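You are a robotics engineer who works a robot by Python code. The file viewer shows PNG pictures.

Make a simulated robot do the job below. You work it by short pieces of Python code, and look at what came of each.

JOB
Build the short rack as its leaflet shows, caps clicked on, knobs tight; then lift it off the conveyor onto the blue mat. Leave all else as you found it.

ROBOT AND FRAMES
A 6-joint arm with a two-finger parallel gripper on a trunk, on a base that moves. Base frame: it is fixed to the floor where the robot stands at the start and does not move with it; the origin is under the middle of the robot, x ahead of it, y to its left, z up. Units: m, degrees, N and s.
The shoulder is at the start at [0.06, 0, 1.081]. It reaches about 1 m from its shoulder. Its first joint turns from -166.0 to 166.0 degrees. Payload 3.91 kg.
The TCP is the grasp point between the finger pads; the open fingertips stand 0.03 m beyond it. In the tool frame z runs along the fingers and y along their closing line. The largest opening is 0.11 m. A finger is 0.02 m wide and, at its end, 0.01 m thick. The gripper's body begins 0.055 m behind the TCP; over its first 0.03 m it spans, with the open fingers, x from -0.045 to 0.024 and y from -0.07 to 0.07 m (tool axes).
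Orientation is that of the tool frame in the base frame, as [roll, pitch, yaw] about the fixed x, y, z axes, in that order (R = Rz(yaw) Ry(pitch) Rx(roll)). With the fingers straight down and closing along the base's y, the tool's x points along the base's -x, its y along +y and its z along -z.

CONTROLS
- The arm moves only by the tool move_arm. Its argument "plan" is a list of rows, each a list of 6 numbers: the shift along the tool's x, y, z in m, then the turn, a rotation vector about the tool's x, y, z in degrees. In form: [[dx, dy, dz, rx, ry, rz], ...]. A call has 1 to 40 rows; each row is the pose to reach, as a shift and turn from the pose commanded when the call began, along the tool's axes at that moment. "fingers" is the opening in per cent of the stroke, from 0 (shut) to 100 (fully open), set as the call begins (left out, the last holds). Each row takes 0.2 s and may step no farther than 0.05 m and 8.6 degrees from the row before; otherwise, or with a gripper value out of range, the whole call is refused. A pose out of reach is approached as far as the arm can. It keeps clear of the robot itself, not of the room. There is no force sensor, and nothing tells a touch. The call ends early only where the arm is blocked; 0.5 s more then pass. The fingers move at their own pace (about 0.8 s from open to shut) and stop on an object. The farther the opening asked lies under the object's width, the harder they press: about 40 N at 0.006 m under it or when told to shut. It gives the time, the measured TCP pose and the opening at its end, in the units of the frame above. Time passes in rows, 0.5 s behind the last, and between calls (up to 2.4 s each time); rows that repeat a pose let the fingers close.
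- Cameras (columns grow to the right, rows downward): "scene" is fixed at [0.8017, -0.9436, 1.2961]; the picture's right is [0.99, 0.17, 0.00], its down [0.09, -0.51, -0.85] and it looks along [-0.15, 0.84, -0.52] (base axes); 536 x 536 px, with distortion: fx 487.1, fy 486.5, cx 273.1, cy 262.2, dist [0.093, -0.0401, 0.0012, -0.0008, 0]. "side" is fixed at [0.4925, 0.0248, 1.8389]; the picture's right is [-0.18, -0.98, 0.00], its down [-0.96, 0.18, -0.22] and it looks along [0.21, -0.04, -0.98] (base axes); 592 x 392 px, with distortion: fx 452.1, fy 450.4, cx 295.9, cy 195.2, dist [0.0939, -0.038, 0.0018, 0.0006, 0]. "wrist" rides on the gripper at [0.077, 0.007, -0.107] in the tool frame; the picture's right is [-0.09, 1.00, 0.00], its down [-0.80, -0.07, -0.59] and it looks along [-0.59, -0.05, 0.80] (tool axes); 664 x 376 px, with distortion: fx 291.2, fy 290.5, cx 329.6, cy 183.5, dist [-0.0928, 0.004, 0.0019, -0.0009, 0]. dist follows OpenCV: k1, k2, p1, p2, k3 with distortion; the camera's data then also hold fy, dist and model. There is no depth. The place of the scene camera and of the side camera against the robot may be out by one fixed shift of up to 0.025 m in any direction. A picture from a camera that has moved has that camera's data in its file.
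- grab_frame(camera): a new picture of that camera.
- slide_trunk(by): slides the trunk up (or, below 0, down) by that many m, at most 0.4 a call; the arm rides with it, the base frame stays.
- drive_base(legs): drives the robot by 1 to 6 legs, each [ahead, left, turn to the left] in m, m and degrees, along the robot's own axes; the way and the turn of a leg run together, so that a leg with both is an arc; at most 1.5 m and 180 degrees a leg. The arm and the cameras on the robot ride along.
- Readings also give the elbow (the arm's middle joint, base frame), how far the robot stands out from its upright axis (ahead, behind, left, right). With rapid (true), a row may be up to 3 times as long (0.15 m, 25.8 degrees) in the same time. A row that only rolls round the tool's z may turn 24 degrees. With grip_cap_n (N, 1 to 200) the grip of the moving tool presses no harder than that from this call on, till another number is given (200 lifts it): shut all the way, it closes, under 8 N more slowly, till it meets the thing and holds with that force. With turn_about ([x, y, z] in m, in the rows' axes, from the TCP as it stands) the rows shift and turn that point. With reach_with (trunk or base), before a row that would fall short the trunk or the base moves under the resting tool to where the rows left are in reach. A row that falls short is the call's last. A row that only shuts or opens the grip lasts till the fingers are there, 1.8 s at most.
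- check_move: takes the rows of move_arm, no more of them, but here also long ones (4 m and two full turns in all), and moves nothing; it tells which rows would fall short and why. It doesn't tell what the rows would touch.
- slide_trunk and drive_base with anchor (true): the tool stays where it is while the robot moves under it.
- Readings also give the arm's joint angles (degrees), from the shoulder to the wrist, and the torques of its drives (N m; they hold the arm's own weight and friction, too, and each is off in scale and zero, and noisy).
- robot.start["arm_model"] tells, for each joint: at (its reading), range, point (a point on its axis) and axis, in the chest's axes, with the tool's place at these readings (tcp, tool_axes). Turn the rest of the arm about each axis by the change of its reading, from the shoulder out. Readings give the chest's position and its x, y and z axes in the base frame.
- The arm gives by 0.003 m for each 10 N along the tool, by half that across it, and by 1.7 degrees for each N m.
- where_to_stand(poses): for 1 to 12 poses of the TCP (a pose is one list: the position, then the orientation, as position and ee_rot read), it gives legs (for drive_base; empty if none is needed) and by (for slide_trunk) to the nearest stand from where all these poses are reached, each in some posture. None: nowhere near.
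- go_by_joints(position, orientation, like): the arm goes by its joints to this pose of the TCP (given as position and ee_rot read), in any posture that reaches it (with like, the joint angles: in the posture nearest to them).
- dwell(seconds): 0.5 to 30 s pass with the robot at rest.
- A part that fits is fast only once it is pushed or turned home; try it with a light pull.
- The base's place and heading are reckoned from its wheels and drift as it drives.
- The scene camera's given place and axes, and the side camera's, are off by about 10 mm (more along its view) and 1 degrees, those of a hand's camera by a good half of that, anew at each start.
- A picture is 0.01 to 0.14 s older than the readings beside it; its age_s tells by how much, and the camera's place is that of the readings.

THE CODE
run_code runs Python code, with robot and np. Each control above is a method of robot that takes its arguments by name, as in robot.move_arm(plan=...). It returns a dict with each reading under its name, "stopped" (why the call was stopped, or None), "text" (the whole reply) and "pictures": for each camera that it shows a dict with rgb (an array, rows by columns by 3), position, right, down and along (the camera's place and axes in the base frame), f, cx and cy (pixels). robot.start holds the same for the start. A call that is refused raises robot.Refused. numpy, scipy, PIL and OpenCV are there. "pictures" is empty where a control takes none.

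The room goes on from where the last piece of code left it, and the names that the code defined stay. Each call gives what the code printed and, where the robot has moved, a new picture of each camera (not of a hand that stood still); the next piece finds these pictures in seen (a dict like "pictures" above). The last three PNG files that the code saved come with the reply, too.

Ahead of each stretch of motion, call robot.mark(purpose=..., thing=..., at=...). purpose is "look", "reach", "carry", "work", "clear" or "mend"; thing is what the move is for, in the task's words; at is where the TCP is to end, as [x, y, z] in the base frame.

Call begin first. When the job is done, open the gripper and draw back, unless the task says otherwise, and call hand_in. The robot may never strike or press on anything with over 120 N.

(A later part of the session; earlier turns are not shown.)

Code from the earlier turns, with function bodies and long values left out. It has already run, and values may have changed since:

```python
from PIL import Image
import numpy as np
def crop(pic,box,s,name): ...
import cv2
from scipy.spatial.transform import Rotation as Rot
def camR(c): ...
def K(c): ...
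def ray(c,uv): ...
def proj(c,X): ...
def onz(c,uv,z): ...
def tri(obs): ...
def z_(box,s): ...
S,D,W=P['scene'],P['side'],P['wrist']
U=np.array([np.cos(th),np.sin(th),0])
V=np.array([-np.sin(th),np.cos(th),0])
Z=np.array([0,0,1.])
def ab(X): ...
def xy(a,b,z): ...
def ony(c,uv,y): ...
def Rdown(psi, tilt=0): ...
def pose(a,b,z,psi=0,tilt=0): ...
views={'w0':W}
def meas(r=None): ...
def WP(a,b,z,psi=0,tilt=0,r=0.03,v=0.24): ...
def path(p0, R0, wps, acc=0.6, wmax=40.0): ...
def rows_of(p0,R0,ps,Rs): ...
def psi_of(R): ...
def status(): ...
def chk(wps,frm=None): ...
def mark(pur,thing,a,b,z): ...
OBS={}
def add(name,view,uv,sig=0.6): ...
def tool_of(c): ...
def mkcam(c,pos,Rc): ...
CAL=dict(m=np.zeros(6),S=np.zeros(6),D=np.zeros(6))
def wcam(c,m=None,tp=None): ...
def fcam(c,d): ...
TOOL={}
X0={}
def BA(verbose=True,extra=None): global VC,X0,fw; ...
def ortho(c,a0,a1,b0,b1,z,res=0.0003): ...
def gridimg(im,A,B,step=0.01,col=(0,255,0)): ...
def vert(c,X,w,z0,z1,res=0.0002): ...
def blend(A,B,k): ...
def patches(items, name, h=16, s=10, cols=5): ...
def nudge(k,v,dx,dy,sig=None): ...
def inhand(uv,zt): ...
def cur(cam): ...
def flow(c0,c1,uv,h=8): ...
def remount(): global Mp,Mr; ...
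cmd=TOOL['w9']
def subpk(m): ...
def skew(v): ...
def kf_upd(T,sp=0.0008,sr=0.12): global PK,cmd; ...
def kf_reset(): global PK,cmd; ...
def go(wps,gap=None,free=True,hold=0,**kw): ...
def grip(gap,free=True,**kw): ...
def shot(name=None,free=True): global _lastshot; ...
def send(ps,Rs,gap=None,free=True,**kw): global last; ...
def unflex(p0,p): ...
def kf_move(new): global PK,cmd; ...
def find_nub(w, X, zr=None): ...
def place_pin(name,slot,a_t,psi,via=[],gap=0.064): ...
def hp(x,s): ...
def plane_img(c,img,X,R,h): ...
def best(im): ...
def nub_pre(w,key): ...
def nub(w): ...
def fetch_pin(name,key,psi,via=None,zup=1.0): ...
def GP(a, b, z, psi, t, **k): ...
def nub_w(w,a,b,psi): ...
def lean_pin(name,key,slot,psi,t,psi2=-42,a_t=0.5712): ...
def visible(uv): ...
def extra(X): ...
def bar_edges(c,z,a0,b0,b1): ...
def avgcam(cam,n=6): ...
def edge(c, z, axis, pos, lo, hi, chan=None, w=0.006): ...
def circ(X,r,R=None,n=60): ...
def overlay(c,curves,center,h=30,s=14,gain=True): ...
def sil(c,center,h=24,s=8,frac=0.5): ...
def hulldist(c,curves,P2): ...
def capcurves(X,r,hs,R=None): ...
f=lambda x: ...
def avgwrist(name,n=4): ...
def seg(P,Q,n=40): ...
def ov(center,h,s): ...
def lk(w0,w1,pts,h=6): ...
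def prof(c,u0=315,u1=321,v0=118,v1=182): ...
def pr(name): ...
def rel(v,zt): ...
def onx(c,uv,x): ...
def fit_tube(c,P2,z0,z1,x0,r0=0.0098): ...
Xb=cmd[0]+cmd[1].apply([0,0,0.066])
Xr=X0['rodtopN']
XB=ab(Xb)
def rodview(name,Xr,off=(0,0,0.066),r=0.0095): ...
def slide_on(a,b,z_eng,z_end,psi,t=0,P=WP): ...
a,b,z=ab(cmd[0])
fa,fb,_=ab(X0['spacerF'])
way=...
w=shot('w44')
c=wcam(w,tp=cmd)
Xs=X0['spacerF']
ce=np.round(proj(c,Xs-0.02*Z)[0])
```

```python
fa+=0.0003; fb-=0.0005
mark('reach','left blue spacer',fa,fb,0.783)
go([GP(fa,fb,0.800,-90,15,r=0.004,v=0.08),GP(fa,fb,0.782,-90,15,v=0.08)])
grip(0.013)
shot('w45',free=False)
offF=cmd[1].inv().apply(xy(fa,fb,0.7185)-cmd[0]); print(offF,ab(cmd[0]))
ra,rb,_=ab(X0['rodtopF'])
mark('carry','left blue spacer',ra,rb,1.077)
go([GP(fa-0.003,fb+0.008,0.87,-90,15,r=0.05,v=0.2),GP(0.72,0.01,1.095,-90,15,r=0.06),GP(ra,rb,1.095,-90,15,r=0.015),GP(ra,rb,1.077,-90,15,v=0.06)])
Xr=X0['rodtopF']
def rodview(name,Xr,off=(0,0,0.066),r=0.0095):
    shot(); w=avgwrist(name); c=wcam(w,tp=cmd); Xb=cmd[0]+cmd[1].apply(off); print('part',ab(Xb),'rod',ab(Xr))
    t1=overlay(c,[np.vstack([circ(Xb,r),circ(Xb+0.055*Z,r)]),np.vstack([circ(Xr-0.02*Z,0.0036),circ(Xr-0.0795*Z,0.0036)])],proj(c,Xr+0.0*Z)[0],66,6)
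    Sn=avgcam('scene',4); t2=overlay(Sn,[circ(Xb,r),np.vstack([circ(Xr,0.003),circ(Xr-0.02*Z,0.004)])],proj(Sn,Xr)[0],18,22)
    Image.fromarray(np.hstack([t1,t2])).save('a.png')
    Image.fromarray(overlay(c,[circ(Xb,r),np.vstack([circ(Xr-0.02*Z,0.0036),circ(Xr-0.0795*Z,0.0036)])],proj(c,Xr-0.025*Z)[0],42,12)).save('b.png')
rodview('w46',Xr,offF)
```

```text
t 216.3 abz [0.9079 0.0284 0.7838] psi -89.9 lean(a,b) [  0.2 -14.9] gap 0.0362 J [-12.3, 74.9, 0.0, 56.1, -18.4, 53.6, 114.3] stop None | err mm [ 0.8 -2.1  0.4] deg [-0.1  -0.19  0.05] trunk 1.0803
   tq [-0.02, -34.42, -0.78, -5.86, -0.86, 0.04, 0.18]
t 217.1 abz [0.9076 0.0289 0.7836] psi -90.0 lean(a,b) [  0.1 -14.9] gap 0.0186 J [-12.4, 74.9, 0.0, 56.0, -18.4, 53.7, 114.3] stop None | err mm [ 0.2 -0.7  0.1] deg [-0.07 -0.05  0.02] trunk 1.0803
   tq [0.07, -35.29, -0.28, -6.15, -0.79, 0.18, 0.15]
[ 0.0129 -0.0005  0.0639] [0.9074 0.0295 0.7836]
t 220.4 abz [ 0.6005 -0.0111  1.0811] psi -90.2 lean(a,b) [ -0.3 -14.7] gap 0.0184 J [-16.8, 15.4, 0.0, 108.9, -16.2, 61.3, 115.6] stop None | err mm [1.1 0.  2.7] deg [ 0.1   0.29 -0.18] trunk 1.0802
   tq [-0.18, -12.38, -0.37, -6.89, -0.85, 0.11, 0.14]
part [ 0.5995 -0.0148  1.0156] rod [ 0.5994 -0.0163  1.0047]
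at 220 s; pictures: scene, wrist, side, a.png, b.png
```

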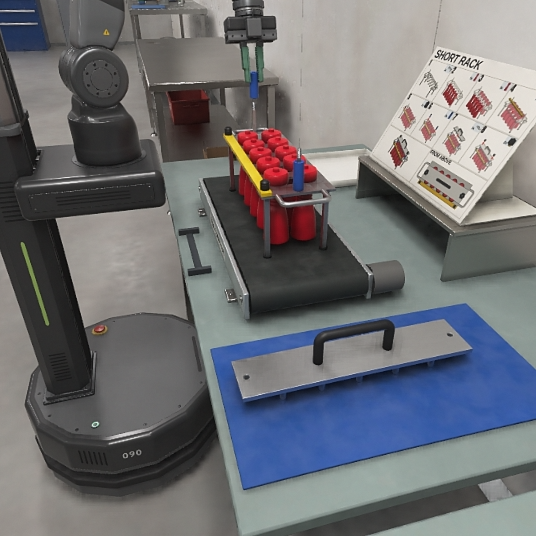

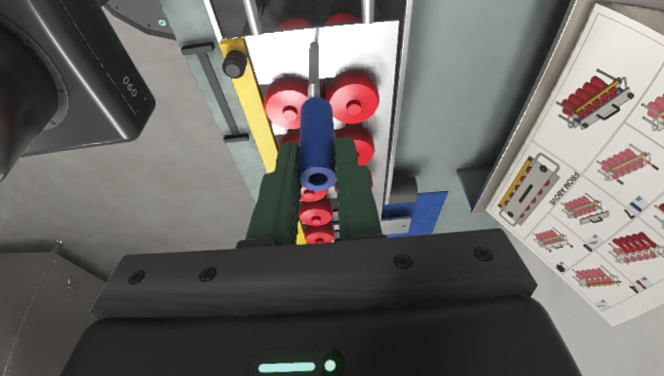

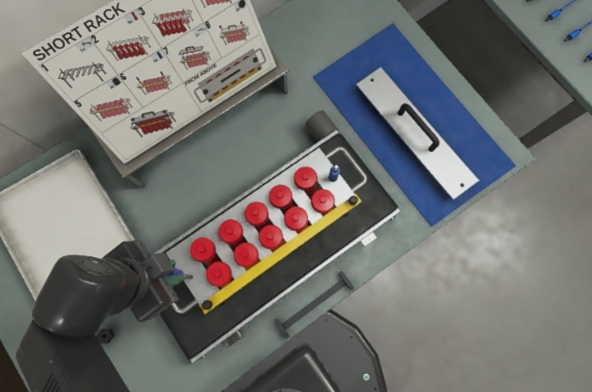

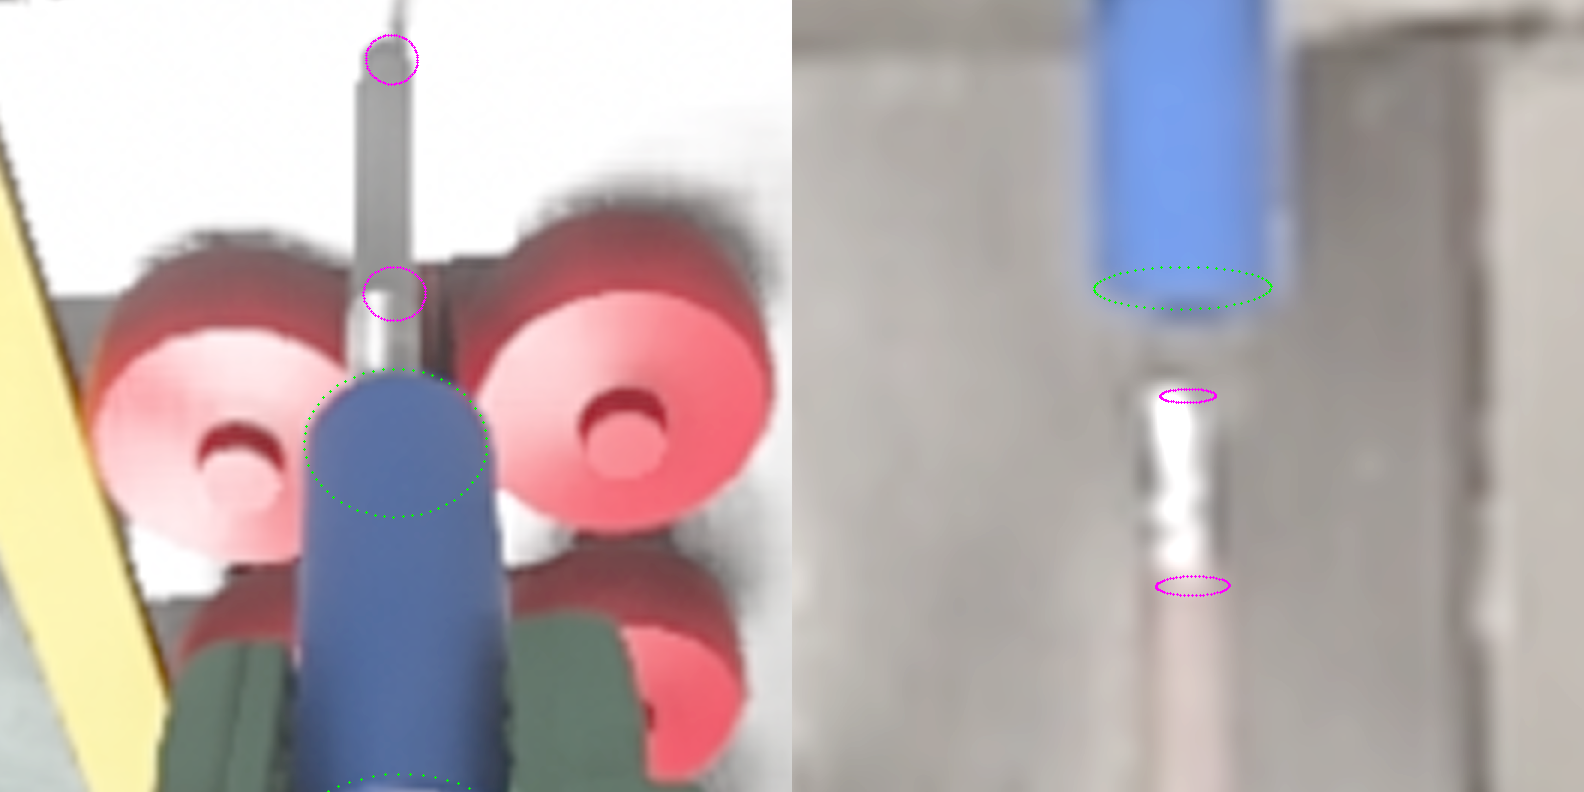

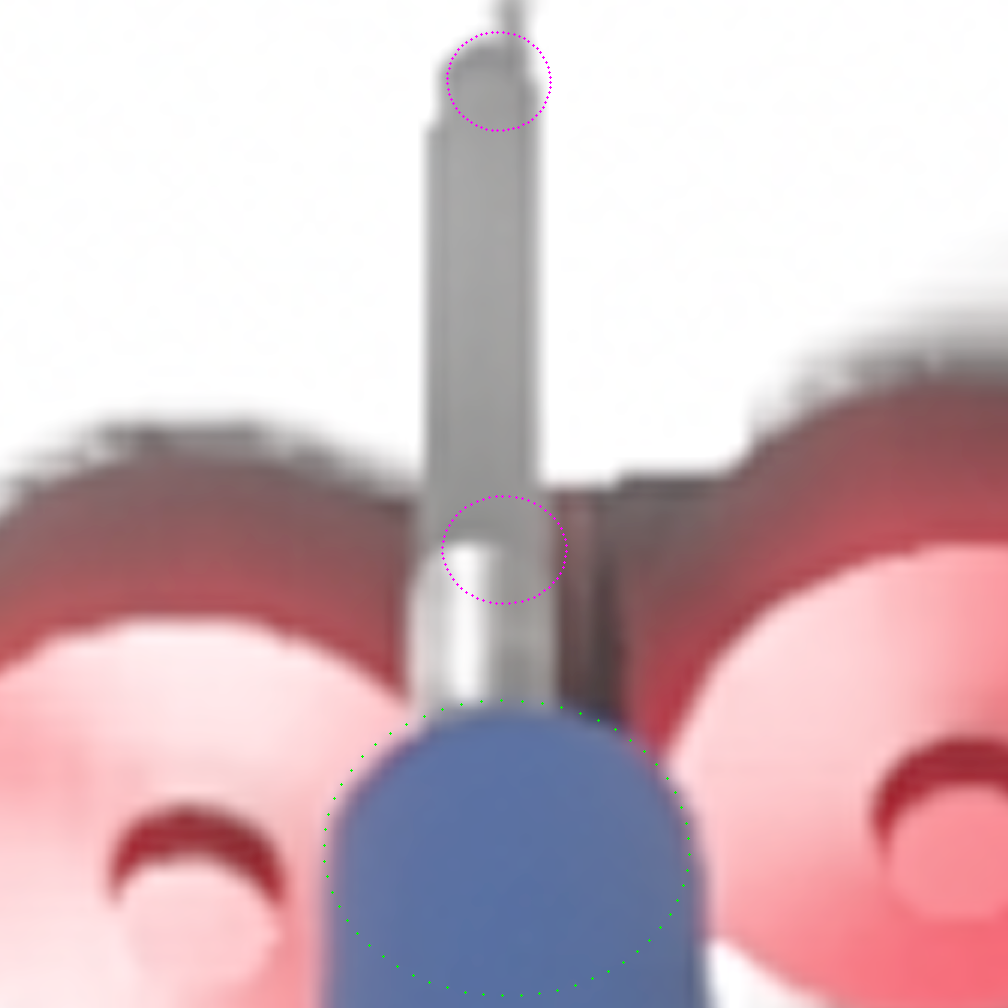

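```python
def relmove(da,db,dz,v=0.04,r=0.001): return dict(p=cmd[0]+xy(da,db,dz),R=cmd[1],r=r,v=v)
go([relmove(-0.0013,-0.0018,-0.005)])
rodview('w47',Xr,offF)
```

```text
t 220.8 abz [ 0.5982 -0.0145  1.0766] psi -90.2 lean(a,b) [ -0.3 -14.7] gap 0.0184 J [-16.4, 15.7, 0.0, 109.6, -16.4, 60.4, 115.6] stop None | err mm [-0.5 -2.   1. ] deg [ 0.07  0.2  -0.12] trunk 1.0802
   tq [0.42, -12.8, -0.39, -6.9, -0.91, 0.16, 0.13]
part [ 0.598  -0.0173  1.0108] rod [ 0.5994 -0.0163  1.0047]
at 221 s; pictures: scene, wrist, side, a.png, b.png
```

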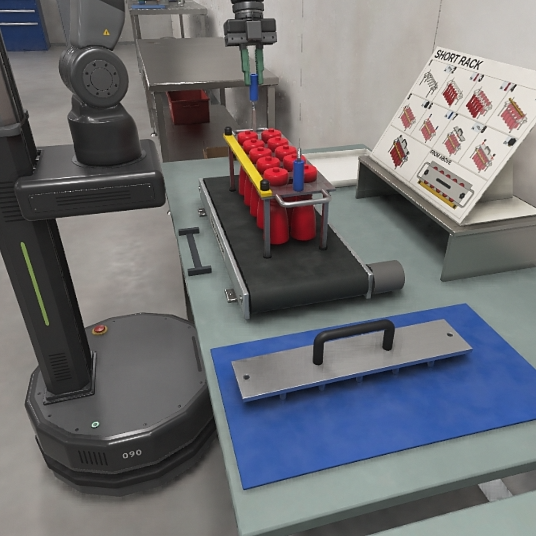

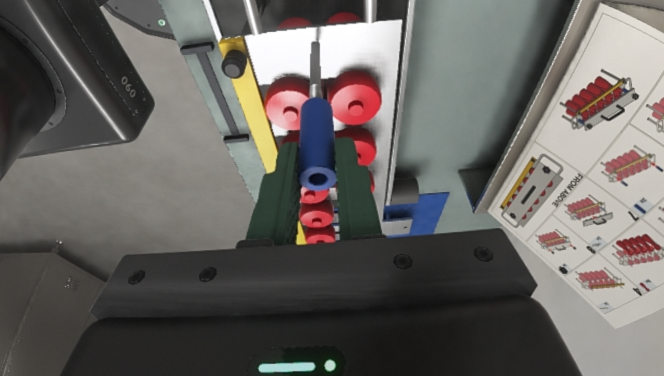

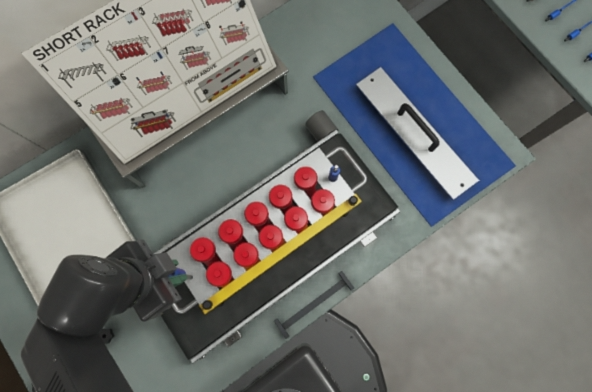

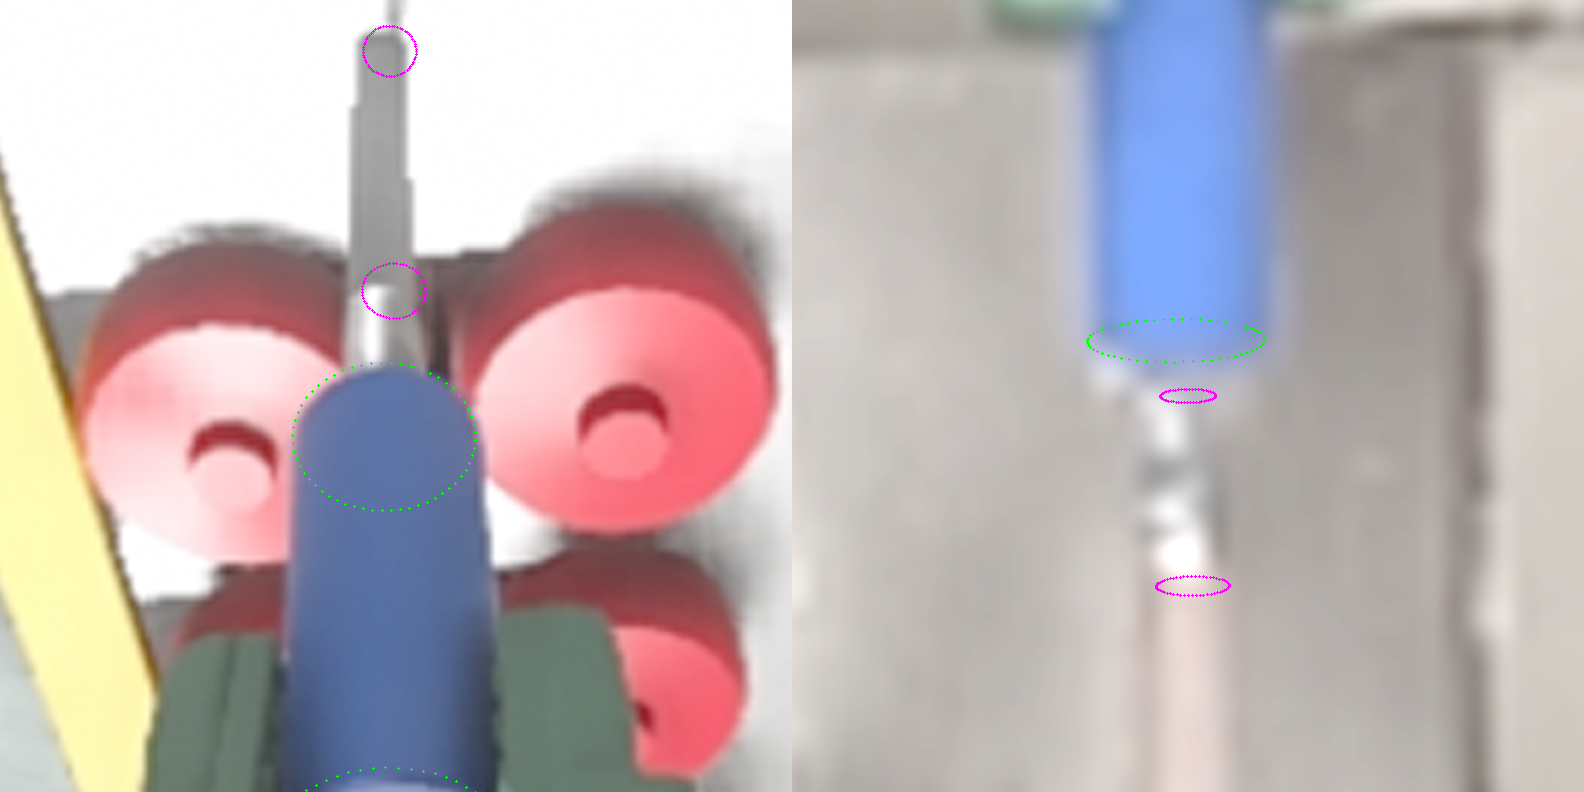

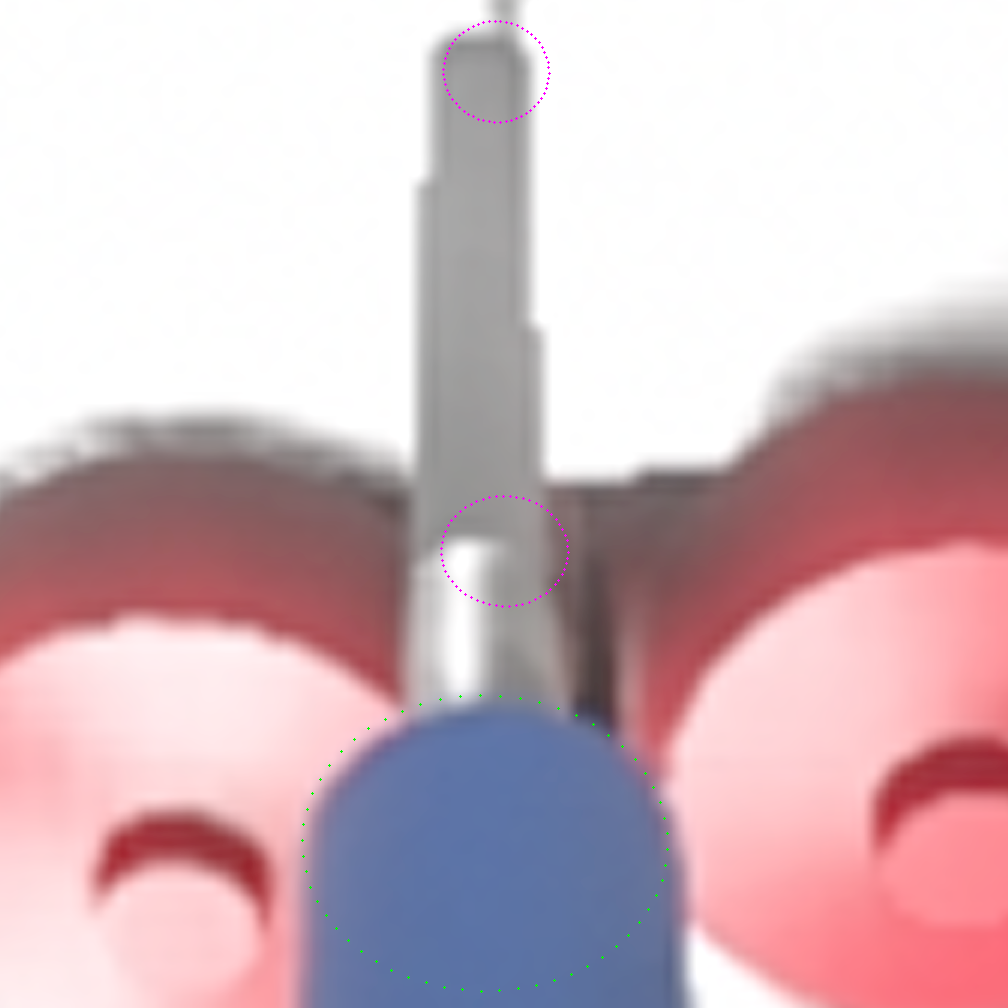

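```python
go([relmove(0,0.0005,-0.004,0.03),relmove(0,0.0005,-0.017,0.03)],free=False)
e=meas()[0][2]-cmd[0][2]; assert e<0.004,e
go([relmove(0,0,-0.059,0.07,0.002),relmove(0,0,-0.067,0.03)],free=False)
shot('w48',free=False)
mark('clear','left blue spacer',*ab(cmd[0]+0.06*Z))
grip(0.036)
# handle of the top plate
h1,h2=X0['plhole1'],X0['plhole2']; print(ab(h1),ab(h2))
hc=(h1+h2)/2; ax=(h2-h1)/np.linalg.norm(h2-h1); nx=np.cross(Z,ax)
g=np.arange(-0.11,0.11,0.0002); zs=np.arange(0.83,0.71,-0.0002); GG,ZZ=np.meshgrid(g,zs)
def vplane(c):
    uv=proj(c,np.r_[hc[:2],0]+GG.reshape(-1,1)*ax+ZZ.reshape(-1,1)*Z).astype(np.float32)
    return gridimg(cv2.remap(c['rgb'],uv[:,0].reshape(GG.shape),uv[:,1].reshape(GG.shape),cv2.INTER_CUBIC),zs,g)
Image.fromarray(np.vstack([vplane(avgcam('scene',3)),vplane(wcam(views['w38'],tp=TOOL['w38']))])).save('a.png')
```

```text
t 222.0 abz [ 0.5975 -0.013   1.0578] psi -90.2 lean(a,b) [ -0.3 -14.7] gap 0.0184 J [-16.6, 17.5, 0.0, 111.3, -17.0, 57.0, 116.9] stop None | err mm [-1.1 -0.2 -1.1] deg [ 0.04  0.14 -0.08] trunk 1.0802
   tq [0.37, -13.74, -0.28, -6.42, -0.86, 0.12, 0.09]
t 223.5 abz [ 0.5968 -0.0126  0.9902] psi -90.2 lean(a,b) [ -0.3 -14.7] gap 0.0184 J [-16.4, 25.9, 0.0, 116.1, -20.5, 44.5, 122.2] stop None | err mm [-1.8  0.2 -1.7] deg [ 0.04  0.14 -0.08] trunk 1.0802
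   tq [0.5, -16.05, -0.56, -5.07, -0.59, 0.35, 0.08]
t 224.5 abz [ 0.5968 -0.0129  0.9906] psi -90.2 lean(a,b) [ -0.3 -14.7] gap 0.0365 J [-16.3, 25.9, 0.0, 116.0, -20.5, 44.6, 122.1] stop None | err mm [-1.8 -0.1 -1.3] deg [ 0.04  0.14 -0.08] trunk 1.0802
   tq [-0.02, -16.0, -0.62, -5.17, -0.54, 0.33, 0.12]
[ 0.43   -0.6487  0.7536] [ 0.7802 -0.642   0.7536]
at 225 s; pictures: scene, wrist, side, a.png
```

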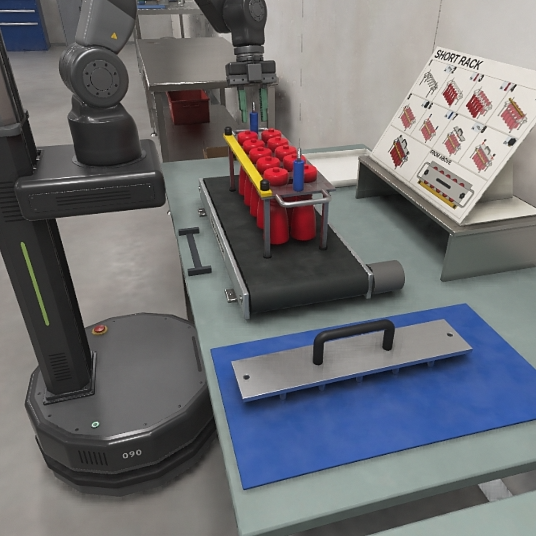

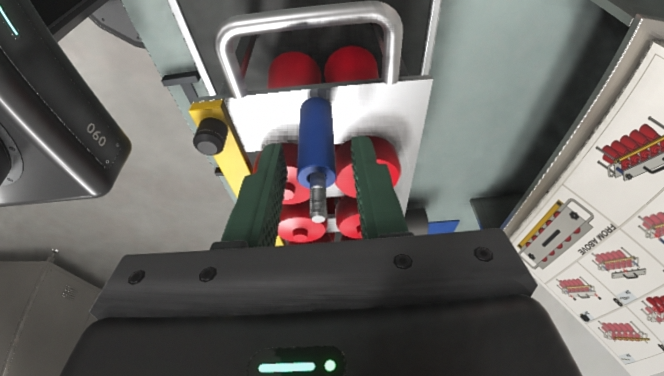

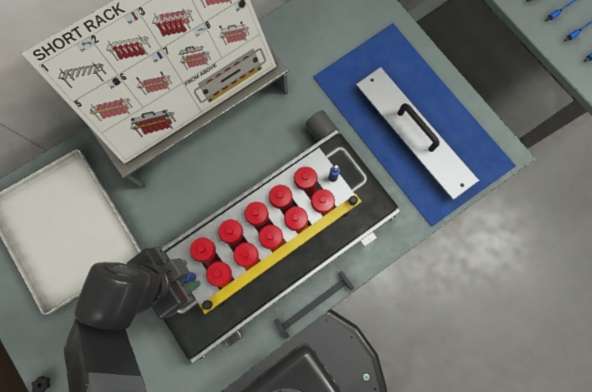

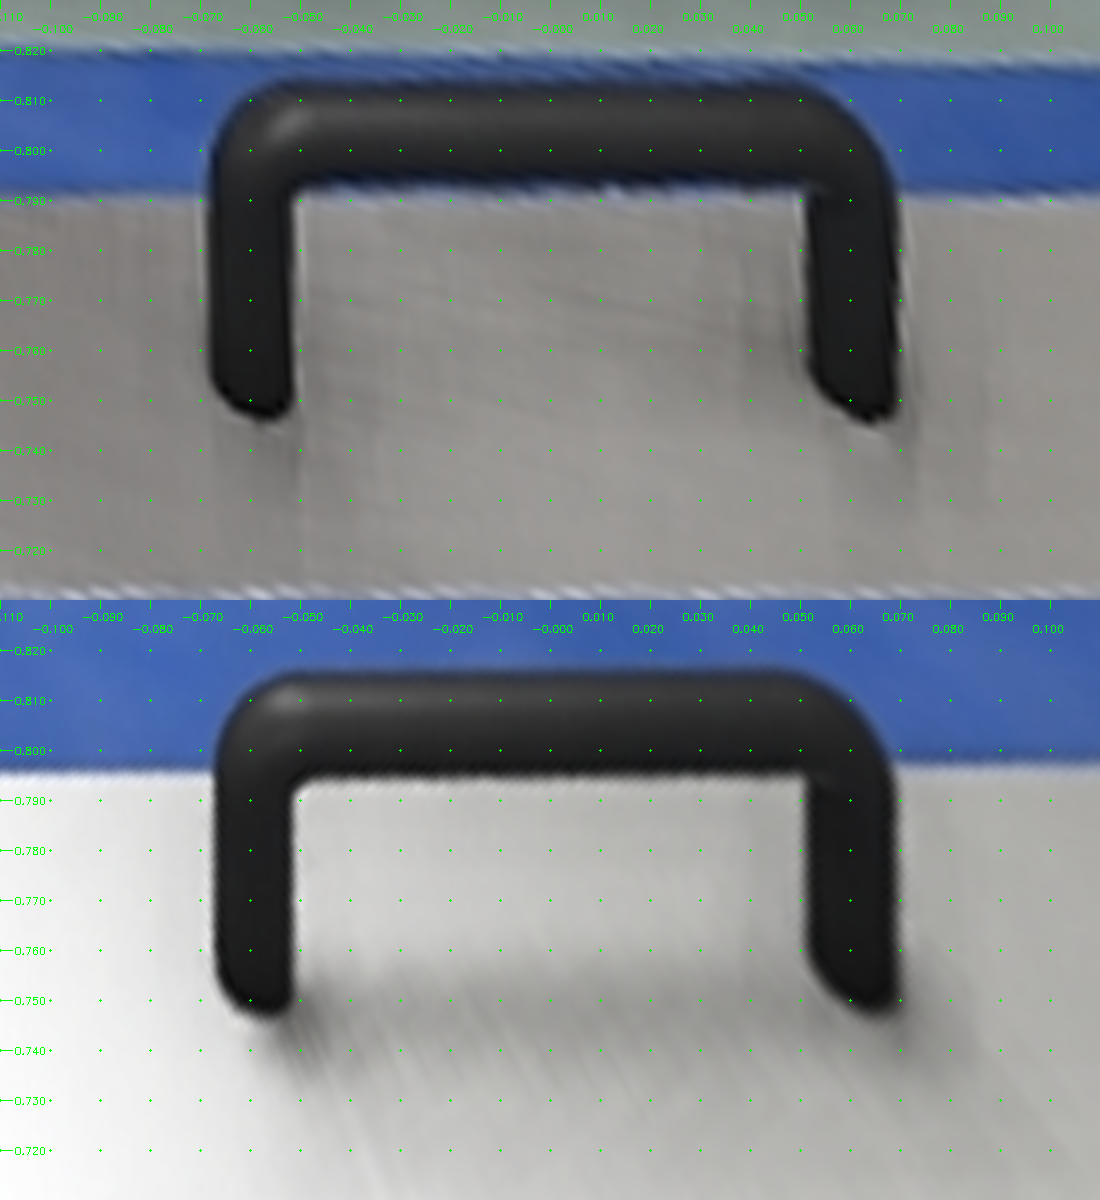

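```python
ha,hb,_=ab(hc); hpsi=np.degrees(np.arctan2(ax@V,ax@U)); print(ha,hb,hpsi)
way=[dict(p=cmd[0]+0.07*Z,R=cmd[1],r=0.025,v=0.15),WP(0.60,-0.45,1.075,-15,r=0.08),WP(ha,hb,0.95,hpsi,r=0.05),WP(ha,hb,0.865,hpsi,v=0.15)]
chk(way+[WP(ha,hb,0.805,hpsi)])
mark('reach','top plate',ha,hb,0.806)
go(way,gap=0.045)
w=shot('w49'); c=wcam(w,tp=cmd)
Image.fromarray(gridimg(*ortho(c,0.52,0.82,-0.71,-0.58,0.7536,0.0003))).save('a.png')
Image.fromarray(gridimg(*ortho(c,0.52,0.70,-0.68,-0.61,0.8045,0.0002))).save('b.png')
Dn=avgcam('side'); D0=fcam(D,CAL['D'])
def rackedges(Dc): return np.round([edge(Dc,0.925,'b',-0.0016,0.565,0.585),edge(Dc,0.925,'b',-0.382,0.615,0.635),edge(Dc,0.925,'a',0.6695,-0.04,-0.01),edge(Dc,0.925,'a',0.6695,-0.375,-0.345)],4)
print(rackedges(D0),rackedges(Dn))
```

```text
0.6051067897336111 -0.6453372883975367 1.1067235707334366
every row is in reach
t 229.8 abz [ 0.6057 -0.6441  0.8631] psi 1.2 lean(a,b) [-0.  0.] gap 0.0455 J [56.3, 75.8, 0.0, 33.1, 0.1, 71.0, -57.4] stop None | err mm [ 0.6  1.3 -1.9] deg [-0.    0.    0.09] trunk 1.0807
   tq [0.03, -38.1, -0.34, -8.01, -0.91, -0.01, 0.12]
[-0.0009 -0.3816  0.6691  0.6728] [-0.0011 -0.3815  0.6728  0.6727]
at 230 s; pictures: scene, wrist, side, a.png, b.png
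```

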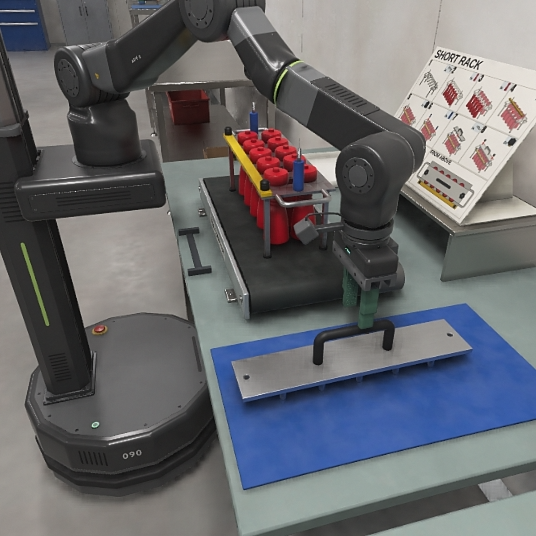

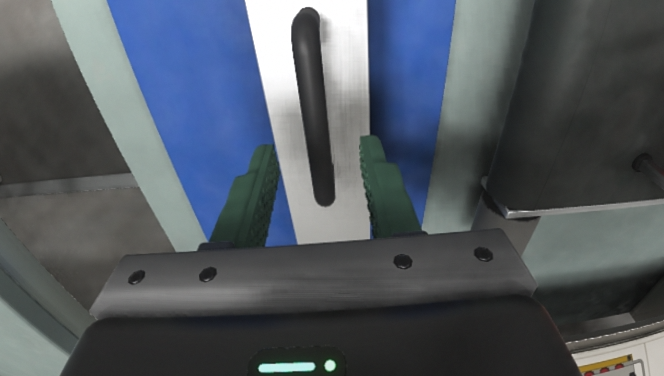

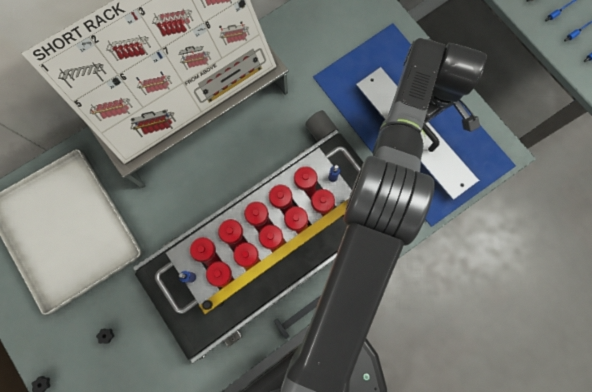

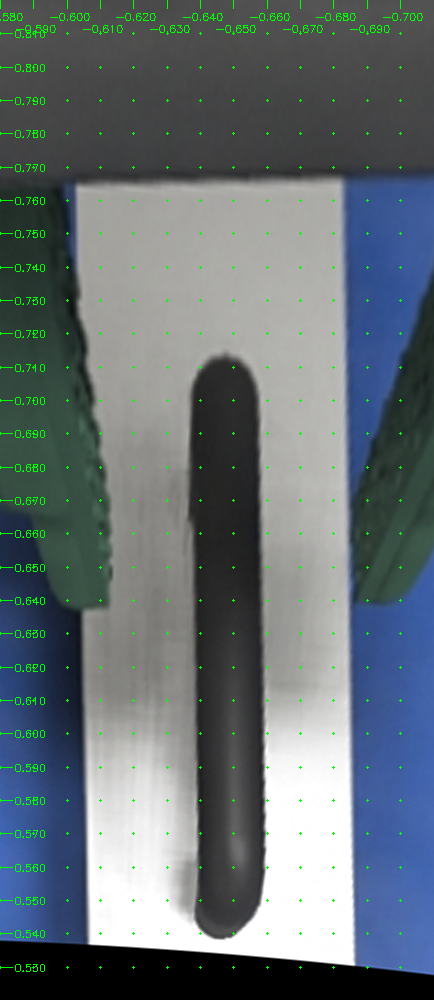

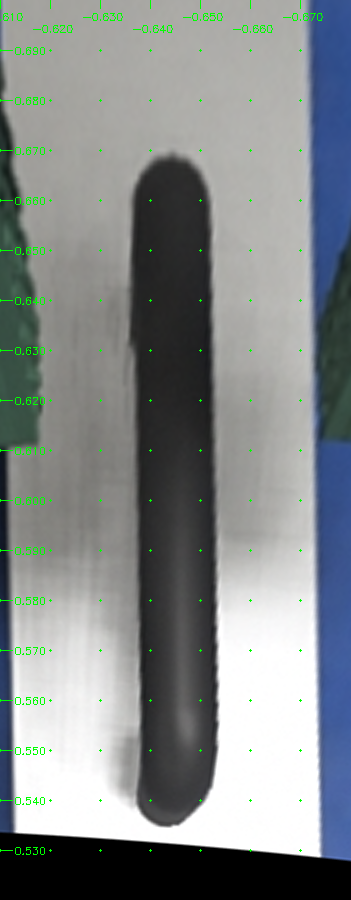

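```python
ha,hb,hpsi=0.6056,-0.6451,1.0
mark('reach','top plate',ha,hb,0.8065)
go([WP(ha,hb,0.84,hpsi,r=0.005,v=0.1),WP(ha,hb,0.8065,hpsi,v=0.1)])
grip(0.008)
shot('w50',free=False)
RA,RB=0.5992,-0.1915
way=[WP(ha,hb,0.95,hpsi,r=0.08,v=0.18),WP(0.603,-0.53,1.115,20,r=0.06,v=0.18),WP(RA,-0.27,1.115,82,r=0.05,v=0.18),WP(RA,RB,1.112,90,r=0.02,v=0.15),WP(RA,RB,1.074,90,v=0.07)]
chk(way)
mark('carry','top plate',RA,RB,1.074)
go(way,hold=1)
shot(); w=avgwrist('w51')
Dn=avgcam('side'); Sn=avgcam('scene'); zt=cmd[0][2]-0.053; print(zt)
Image.fromarray(gridimg(*ortho(Dn,0.54,0.66,-0.40,0.02,zt,0.00025))).save('a.png')
crop(Sn,(225,70,345,200),9,'b.png')
```

```text
t 231.1 abz [ 0.6031 -0.6439  0.8059] psi 1.2 lean(a,b) [-0.   0.1] gap 0.0455 J [56.4, 80.7, 0.0, 32.2, 0.1, 67.1, -57.5] stop None | err mm [-2.5  1.2 -0.6] deg [0.1 0.  0.2] trunk 1.0807
   tq [0.19, -39.15, -0.2, -8.03, -0.8, -0.02, 0.12]
t 232.0 abz [ 0.6037 -0.6441  0.8053] psi 0.7 lean(a,b) [-0.   0.3] gap 0.0155 J [56.5, 80.9, 0.0, 31.8, 0.1, 67.4, -57.1] stop None | err mm [-0.9  0.5 -0.9] deg [ 0.28 -0.   -0.34] trunk 1.0807
   tq [-0.34, -38.66, -0.29, -7.42, -0.75, 0.2, 0.17]
every row is in reach
t 237.4 abz [ 0.599  -0.1944  1.0748] psi 89.8 lean(a,b) [0.2 0.1] gap 0.0155 J [20.0, 20.3, 0.0, 99.2, 0.2, 60.4, -109.7] stop None | err mm [-0.2 -2.9  0.8] deg [ 0.1 -0.2 -0.2] trunk 1.0803
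   tq [-0.26, -20.17, -0.85, -9.8, -1.14, 0.17, 0.13]
1.0221219582796404
at 237 s; pictures: scene, wrist, side, a.png, b.png
```

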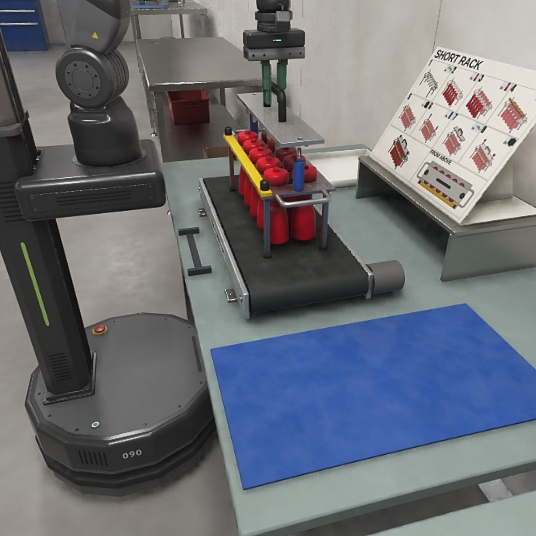

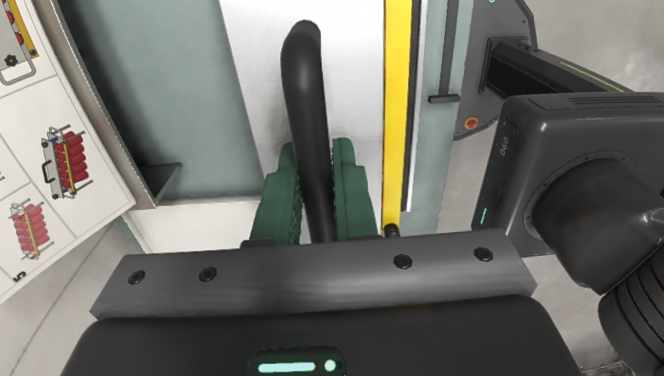

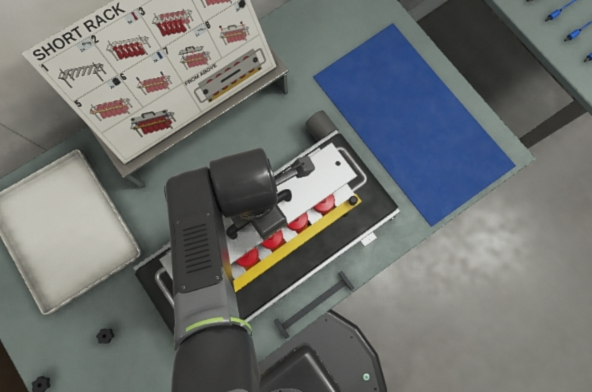

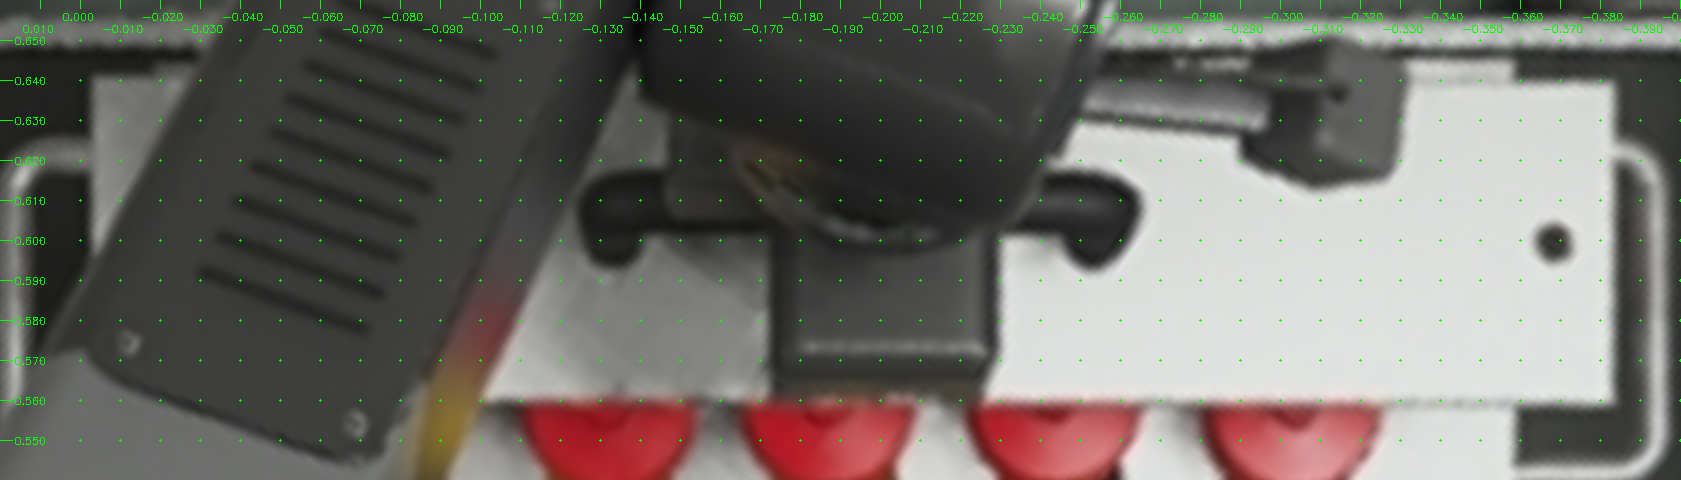

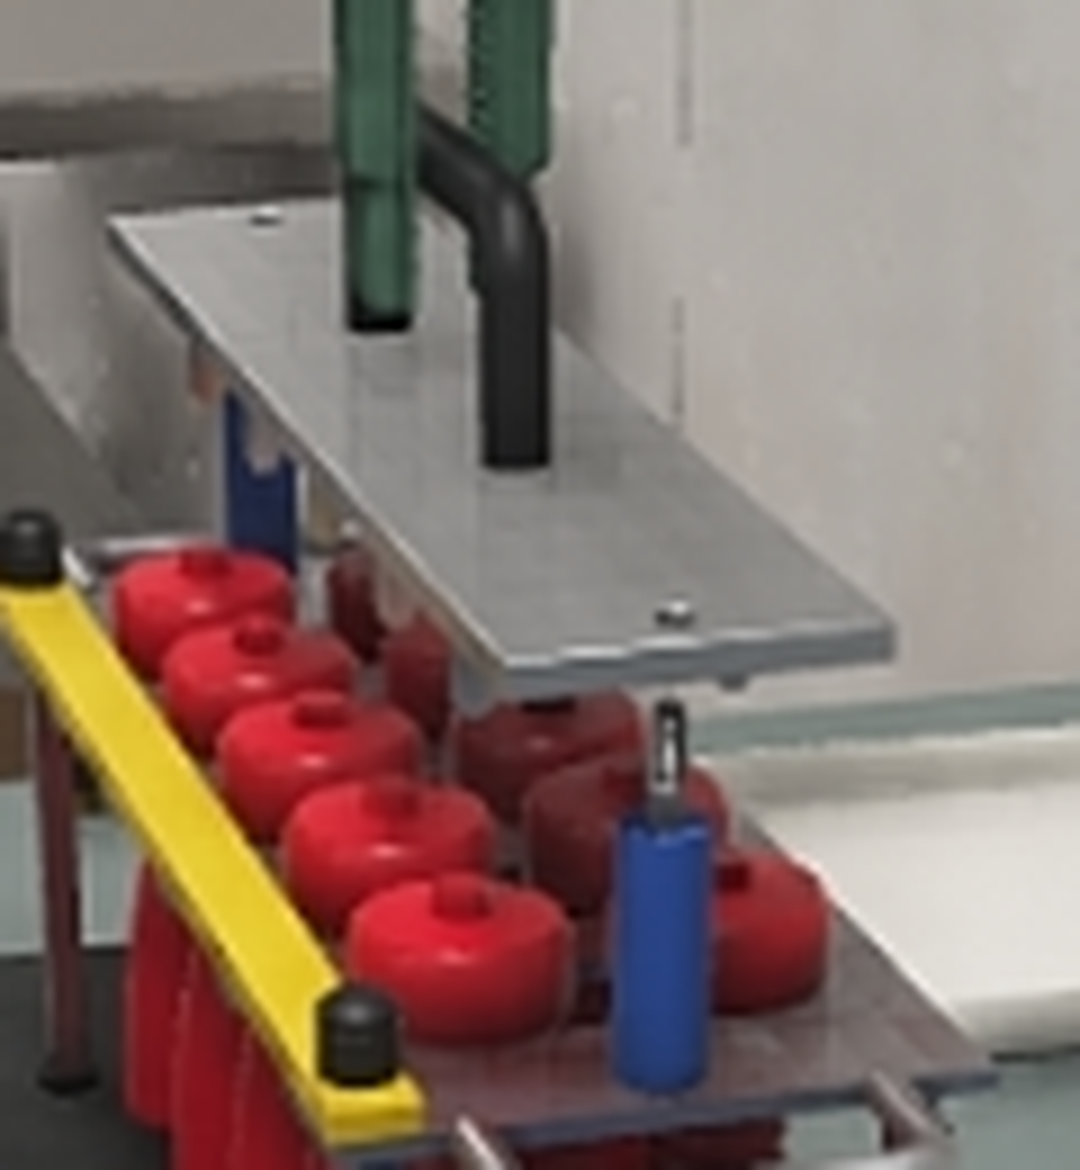

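```python
def plate_meas(Dn,Sn,w,zt,hN,hF):
    L,R_=edge(Dn,zt,'b',-0.002,0.615,0.635),edge(Dn,zt,'b',-0.383,0.565,0.612,w=0.004)
    fr=[edge(Dn,zt,'a',0.5595,b-0.008,b+0.008,[0,1,0],w=0.004) for b in (-0.131,-0.187,-0.245,-0.303,-0.372)]
    print('D ends',L,R_,'centre',(L+R_)/2,'len',L-R_); print('D front',np.round(fr,4),'back N',edge(Dn,zt,'a',0.6395,-0.38,-0.364,w=0.004))
    im,A,B=ortho(Dn,0.591,0.608,-0.376,-0.359,zt,0.0001); g=im.astype(float).mean(2); wt=np.clip(np.percentile(g,80)-25-g,0,None); hd=np.array([(wt.sum(1)*A).sum(),(wt.sum(0)*B).sum()])/wt.sum(); print('D hole N',hd)
    X,e=tri([(Sn,hN),(Dn,proj(Dn,xy(*hd,zt))[0])]); print('hole N',ab(X),e)
    d=ray(Sn,hF); t=((hd[1]+0.3503)-Sn['position']@V)/(d@V); print('hole F',ab(Sn['position']+d*t))
    c=wcam(w,tp=cmd)
    e1=[edge(c,zt,'a',0.6395,b-0.006,b+0.006,w=0.004) for b in (-0.25,-0.21,-0.17)]; e2=[edge(c,zt,'a',0.5595,b-0.006,b+0.006,[0,0,1],w=0.004) for b in (-0.25,-0.21,-0.17)]
    e3=[edge(c,0.9332,'a',0.5238,b-0.008,b+0.008,[.5,.5,-1],w=0.004) for b in (-0.24,-0.16,-0.08)]
    print('wrist back',np.round(e1,4),'front',np.round(e2,4),'bar front',np.round(e3,4))
print('rods in D0',[ab(onz(D0,OBS[k]['D'][0],1.0047)) for k in ('rodtopN','rodtopF')])
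S0=fcam(S,CAL['S'])
for k in ('rodtopN','rodtopF'):
    d=ray(S0,OBS[k]['S'][0]); t=(X0[k]@V-S0['position']@V)/(d@V); print('rod in S0',ab(S0['position']+d*t))
q=z_((225,70),9)
d=ray(Sn,q(669,706)); t=(X0['rodtopN']@V-S0['position']@V)/(d@V); print('rod N now',ab(S0['position']+d*t))
plate_meas(Dn,Sn,w,zt,q(675,614),q(266,217))
print(ab(cmd[0]),psi_of(cmd[1]))
```

```text
rods in D0 [array([ 0.5997, -0.3666,  1.0047]), array([ 0.5989, -0.0161,  1.0047])]
rod in S0 [ 0.5985 -0.3666  1.0042]
rod in S0 [ 0.5989 -0.0163  1.0053]
rod N now [ 0.599  -0.3666  1.0046]
D ends -0.0030593297513604486 -0.3833870633048485 centre -0.1932231965281045 len 0.38032773355348803
D front [0.5598 0.558  0.5595 0.5593 0.559 ] back N 0.6396099232606342
D hole N [ 0.5993 -0.3684]
hole N [ 0.5992 -0.3681  1.0234] [array([-0.1,  0. ]), array([-0. , -0.1])]
hole F [ 0.6004 -0.0181  1.0236]
wrist back [0.6395 0.6398 0.6399] front [0.5597 0.5597 0.5599] bar front [0.5223 0.5223 0.5222]
[ 0.5994 -0.1937  1.0751] 89.9374662984733
at 237 s; pictures: none, as the robot has not moved
```

```python
wp=relmove(-0.0007,0.0017,-0.006); wp['R']=Rot.from_euler('z',0.18,degrees=True)*wp['R']
go([wp],hold=1)
shot(); w=avgwrist('w52'); Dn=avgcam('side'); Sn=avgcam('scene'); zt=cmd[0][2]-0.0517
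crop(Sn,(225,70,345,200),9,'b.png')
plate_meas(Dn,Sn,w,zt,q(675,644),q(266,239)); print(ab(cmd[0]),psi_of(cmd[1]))
```

```text
t 237.9 abz [ 0.6005 -0.1928  1.069 ] psi 89.8 lean(a,b) [0.1 0.1] gap 0.0155 J [19.7, 20.6, 0.0, 99.9, 0.1, 59.3, -109.5] stop None | err mm [ 1.9 -0.8 -0.1] deg [ 0.05 -0.04 -0.32] trunk 1.0803
   tq [-0.16, -19.81, -0.53, -10.02, -1.12, 0.05, 0.09]
D ends -0.001241919478643938 -0.3810220224826165 centre -0.19113197098063023 len 0.3797801030039726
D front [0.5588 0.5577 0.5587 0.5585 0.558 ] back N 0.638607361267585
D hole N [ 0.5989 -0.3665]
hole N [ 0.5995 -0.3668  1.017 ] [array([-0.3,  0.1]), array([-0.1, -0.2])]
hole F [ 0.6006 -0.0162  1.0176]
wrist back [0.6392 0.6394 0.64  ] front [0.56   0.5599 0.56  ] bar front [0.5231 0.5229 0.5226]
[ 0.5994 -0.1922  1.069 ] 90.02685946981866
at 238 s; pictures: scene, wrist, side, b.png
```

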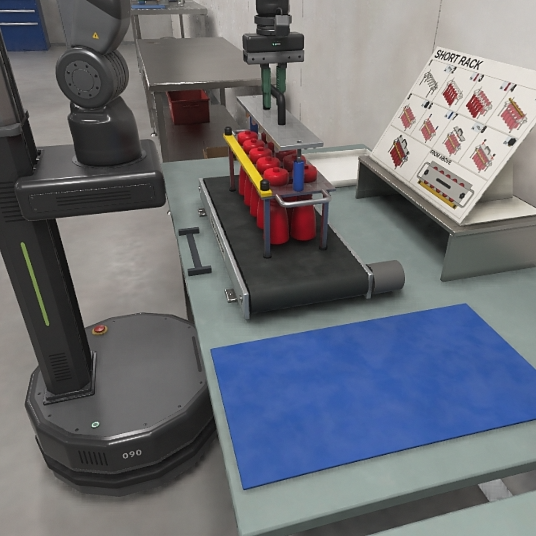

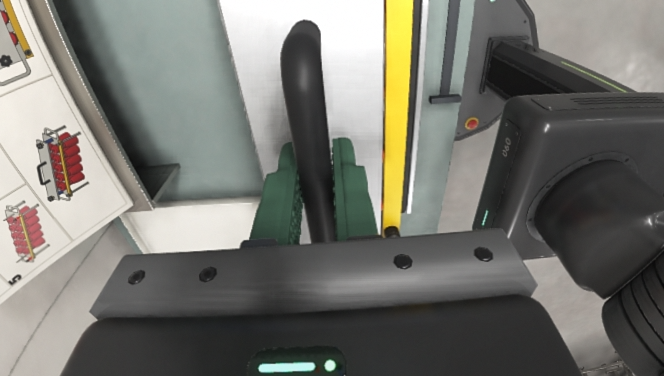

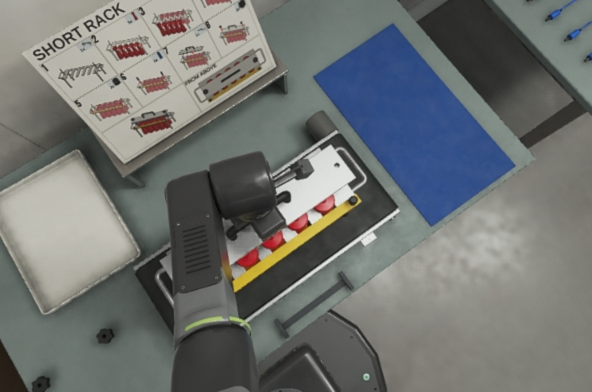

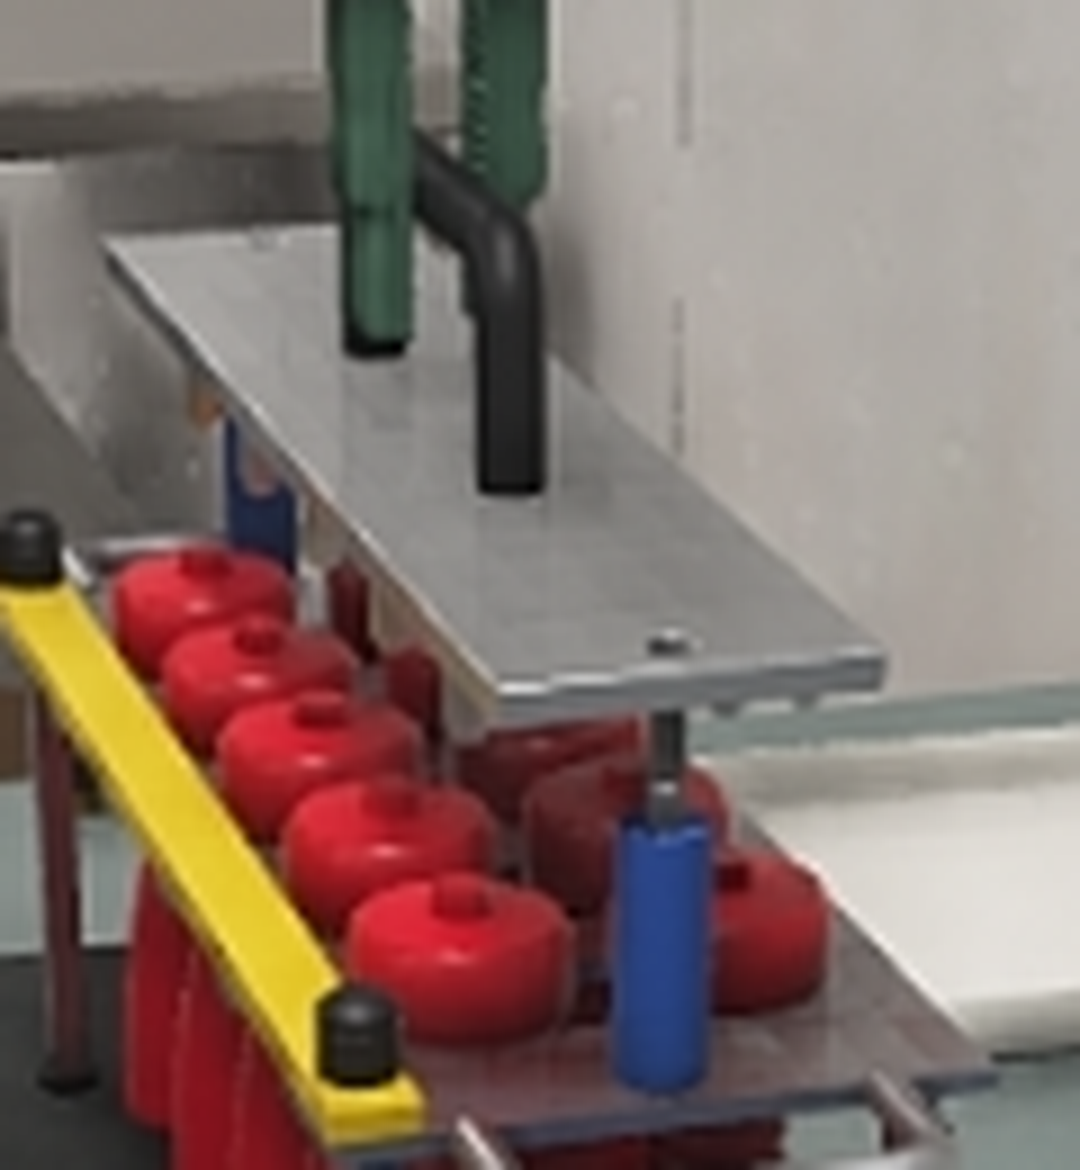

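```python
Rz=Rot.from_euler('z',0.2,degrees=True)
w1_=relmove(0,0,-0.002,0.025); w1_['R']=Rz*w1_['R']; w2_=relmove(0,0,-0.014,0.025); w2_['R']=Rz*w2_['R']
go([w1_,w2_],free=False)
Sn=avgcam('scene',3); crop(Sn,(225,70,345,200),9,'b.png')
```

```text
t 238.9 abz [ 0.5993 -0.1917  1.0543] psi 90.3 lean(a,b) [-0.   0.4] gap 0.0155 J [19.8, 22.0, 0.0, 100.9, 0.3, 57.1, -110.1] stop None | err mm [-0.2  0.5 -0.7] deg [0.36 0.08 0.07] trunk 1.0803
   tq [0.01, -20.28, -0.52, -9.81, -1.29, -0.14, 0.1]
at 239 s; pictures: scene, wrist, side, b.png
```

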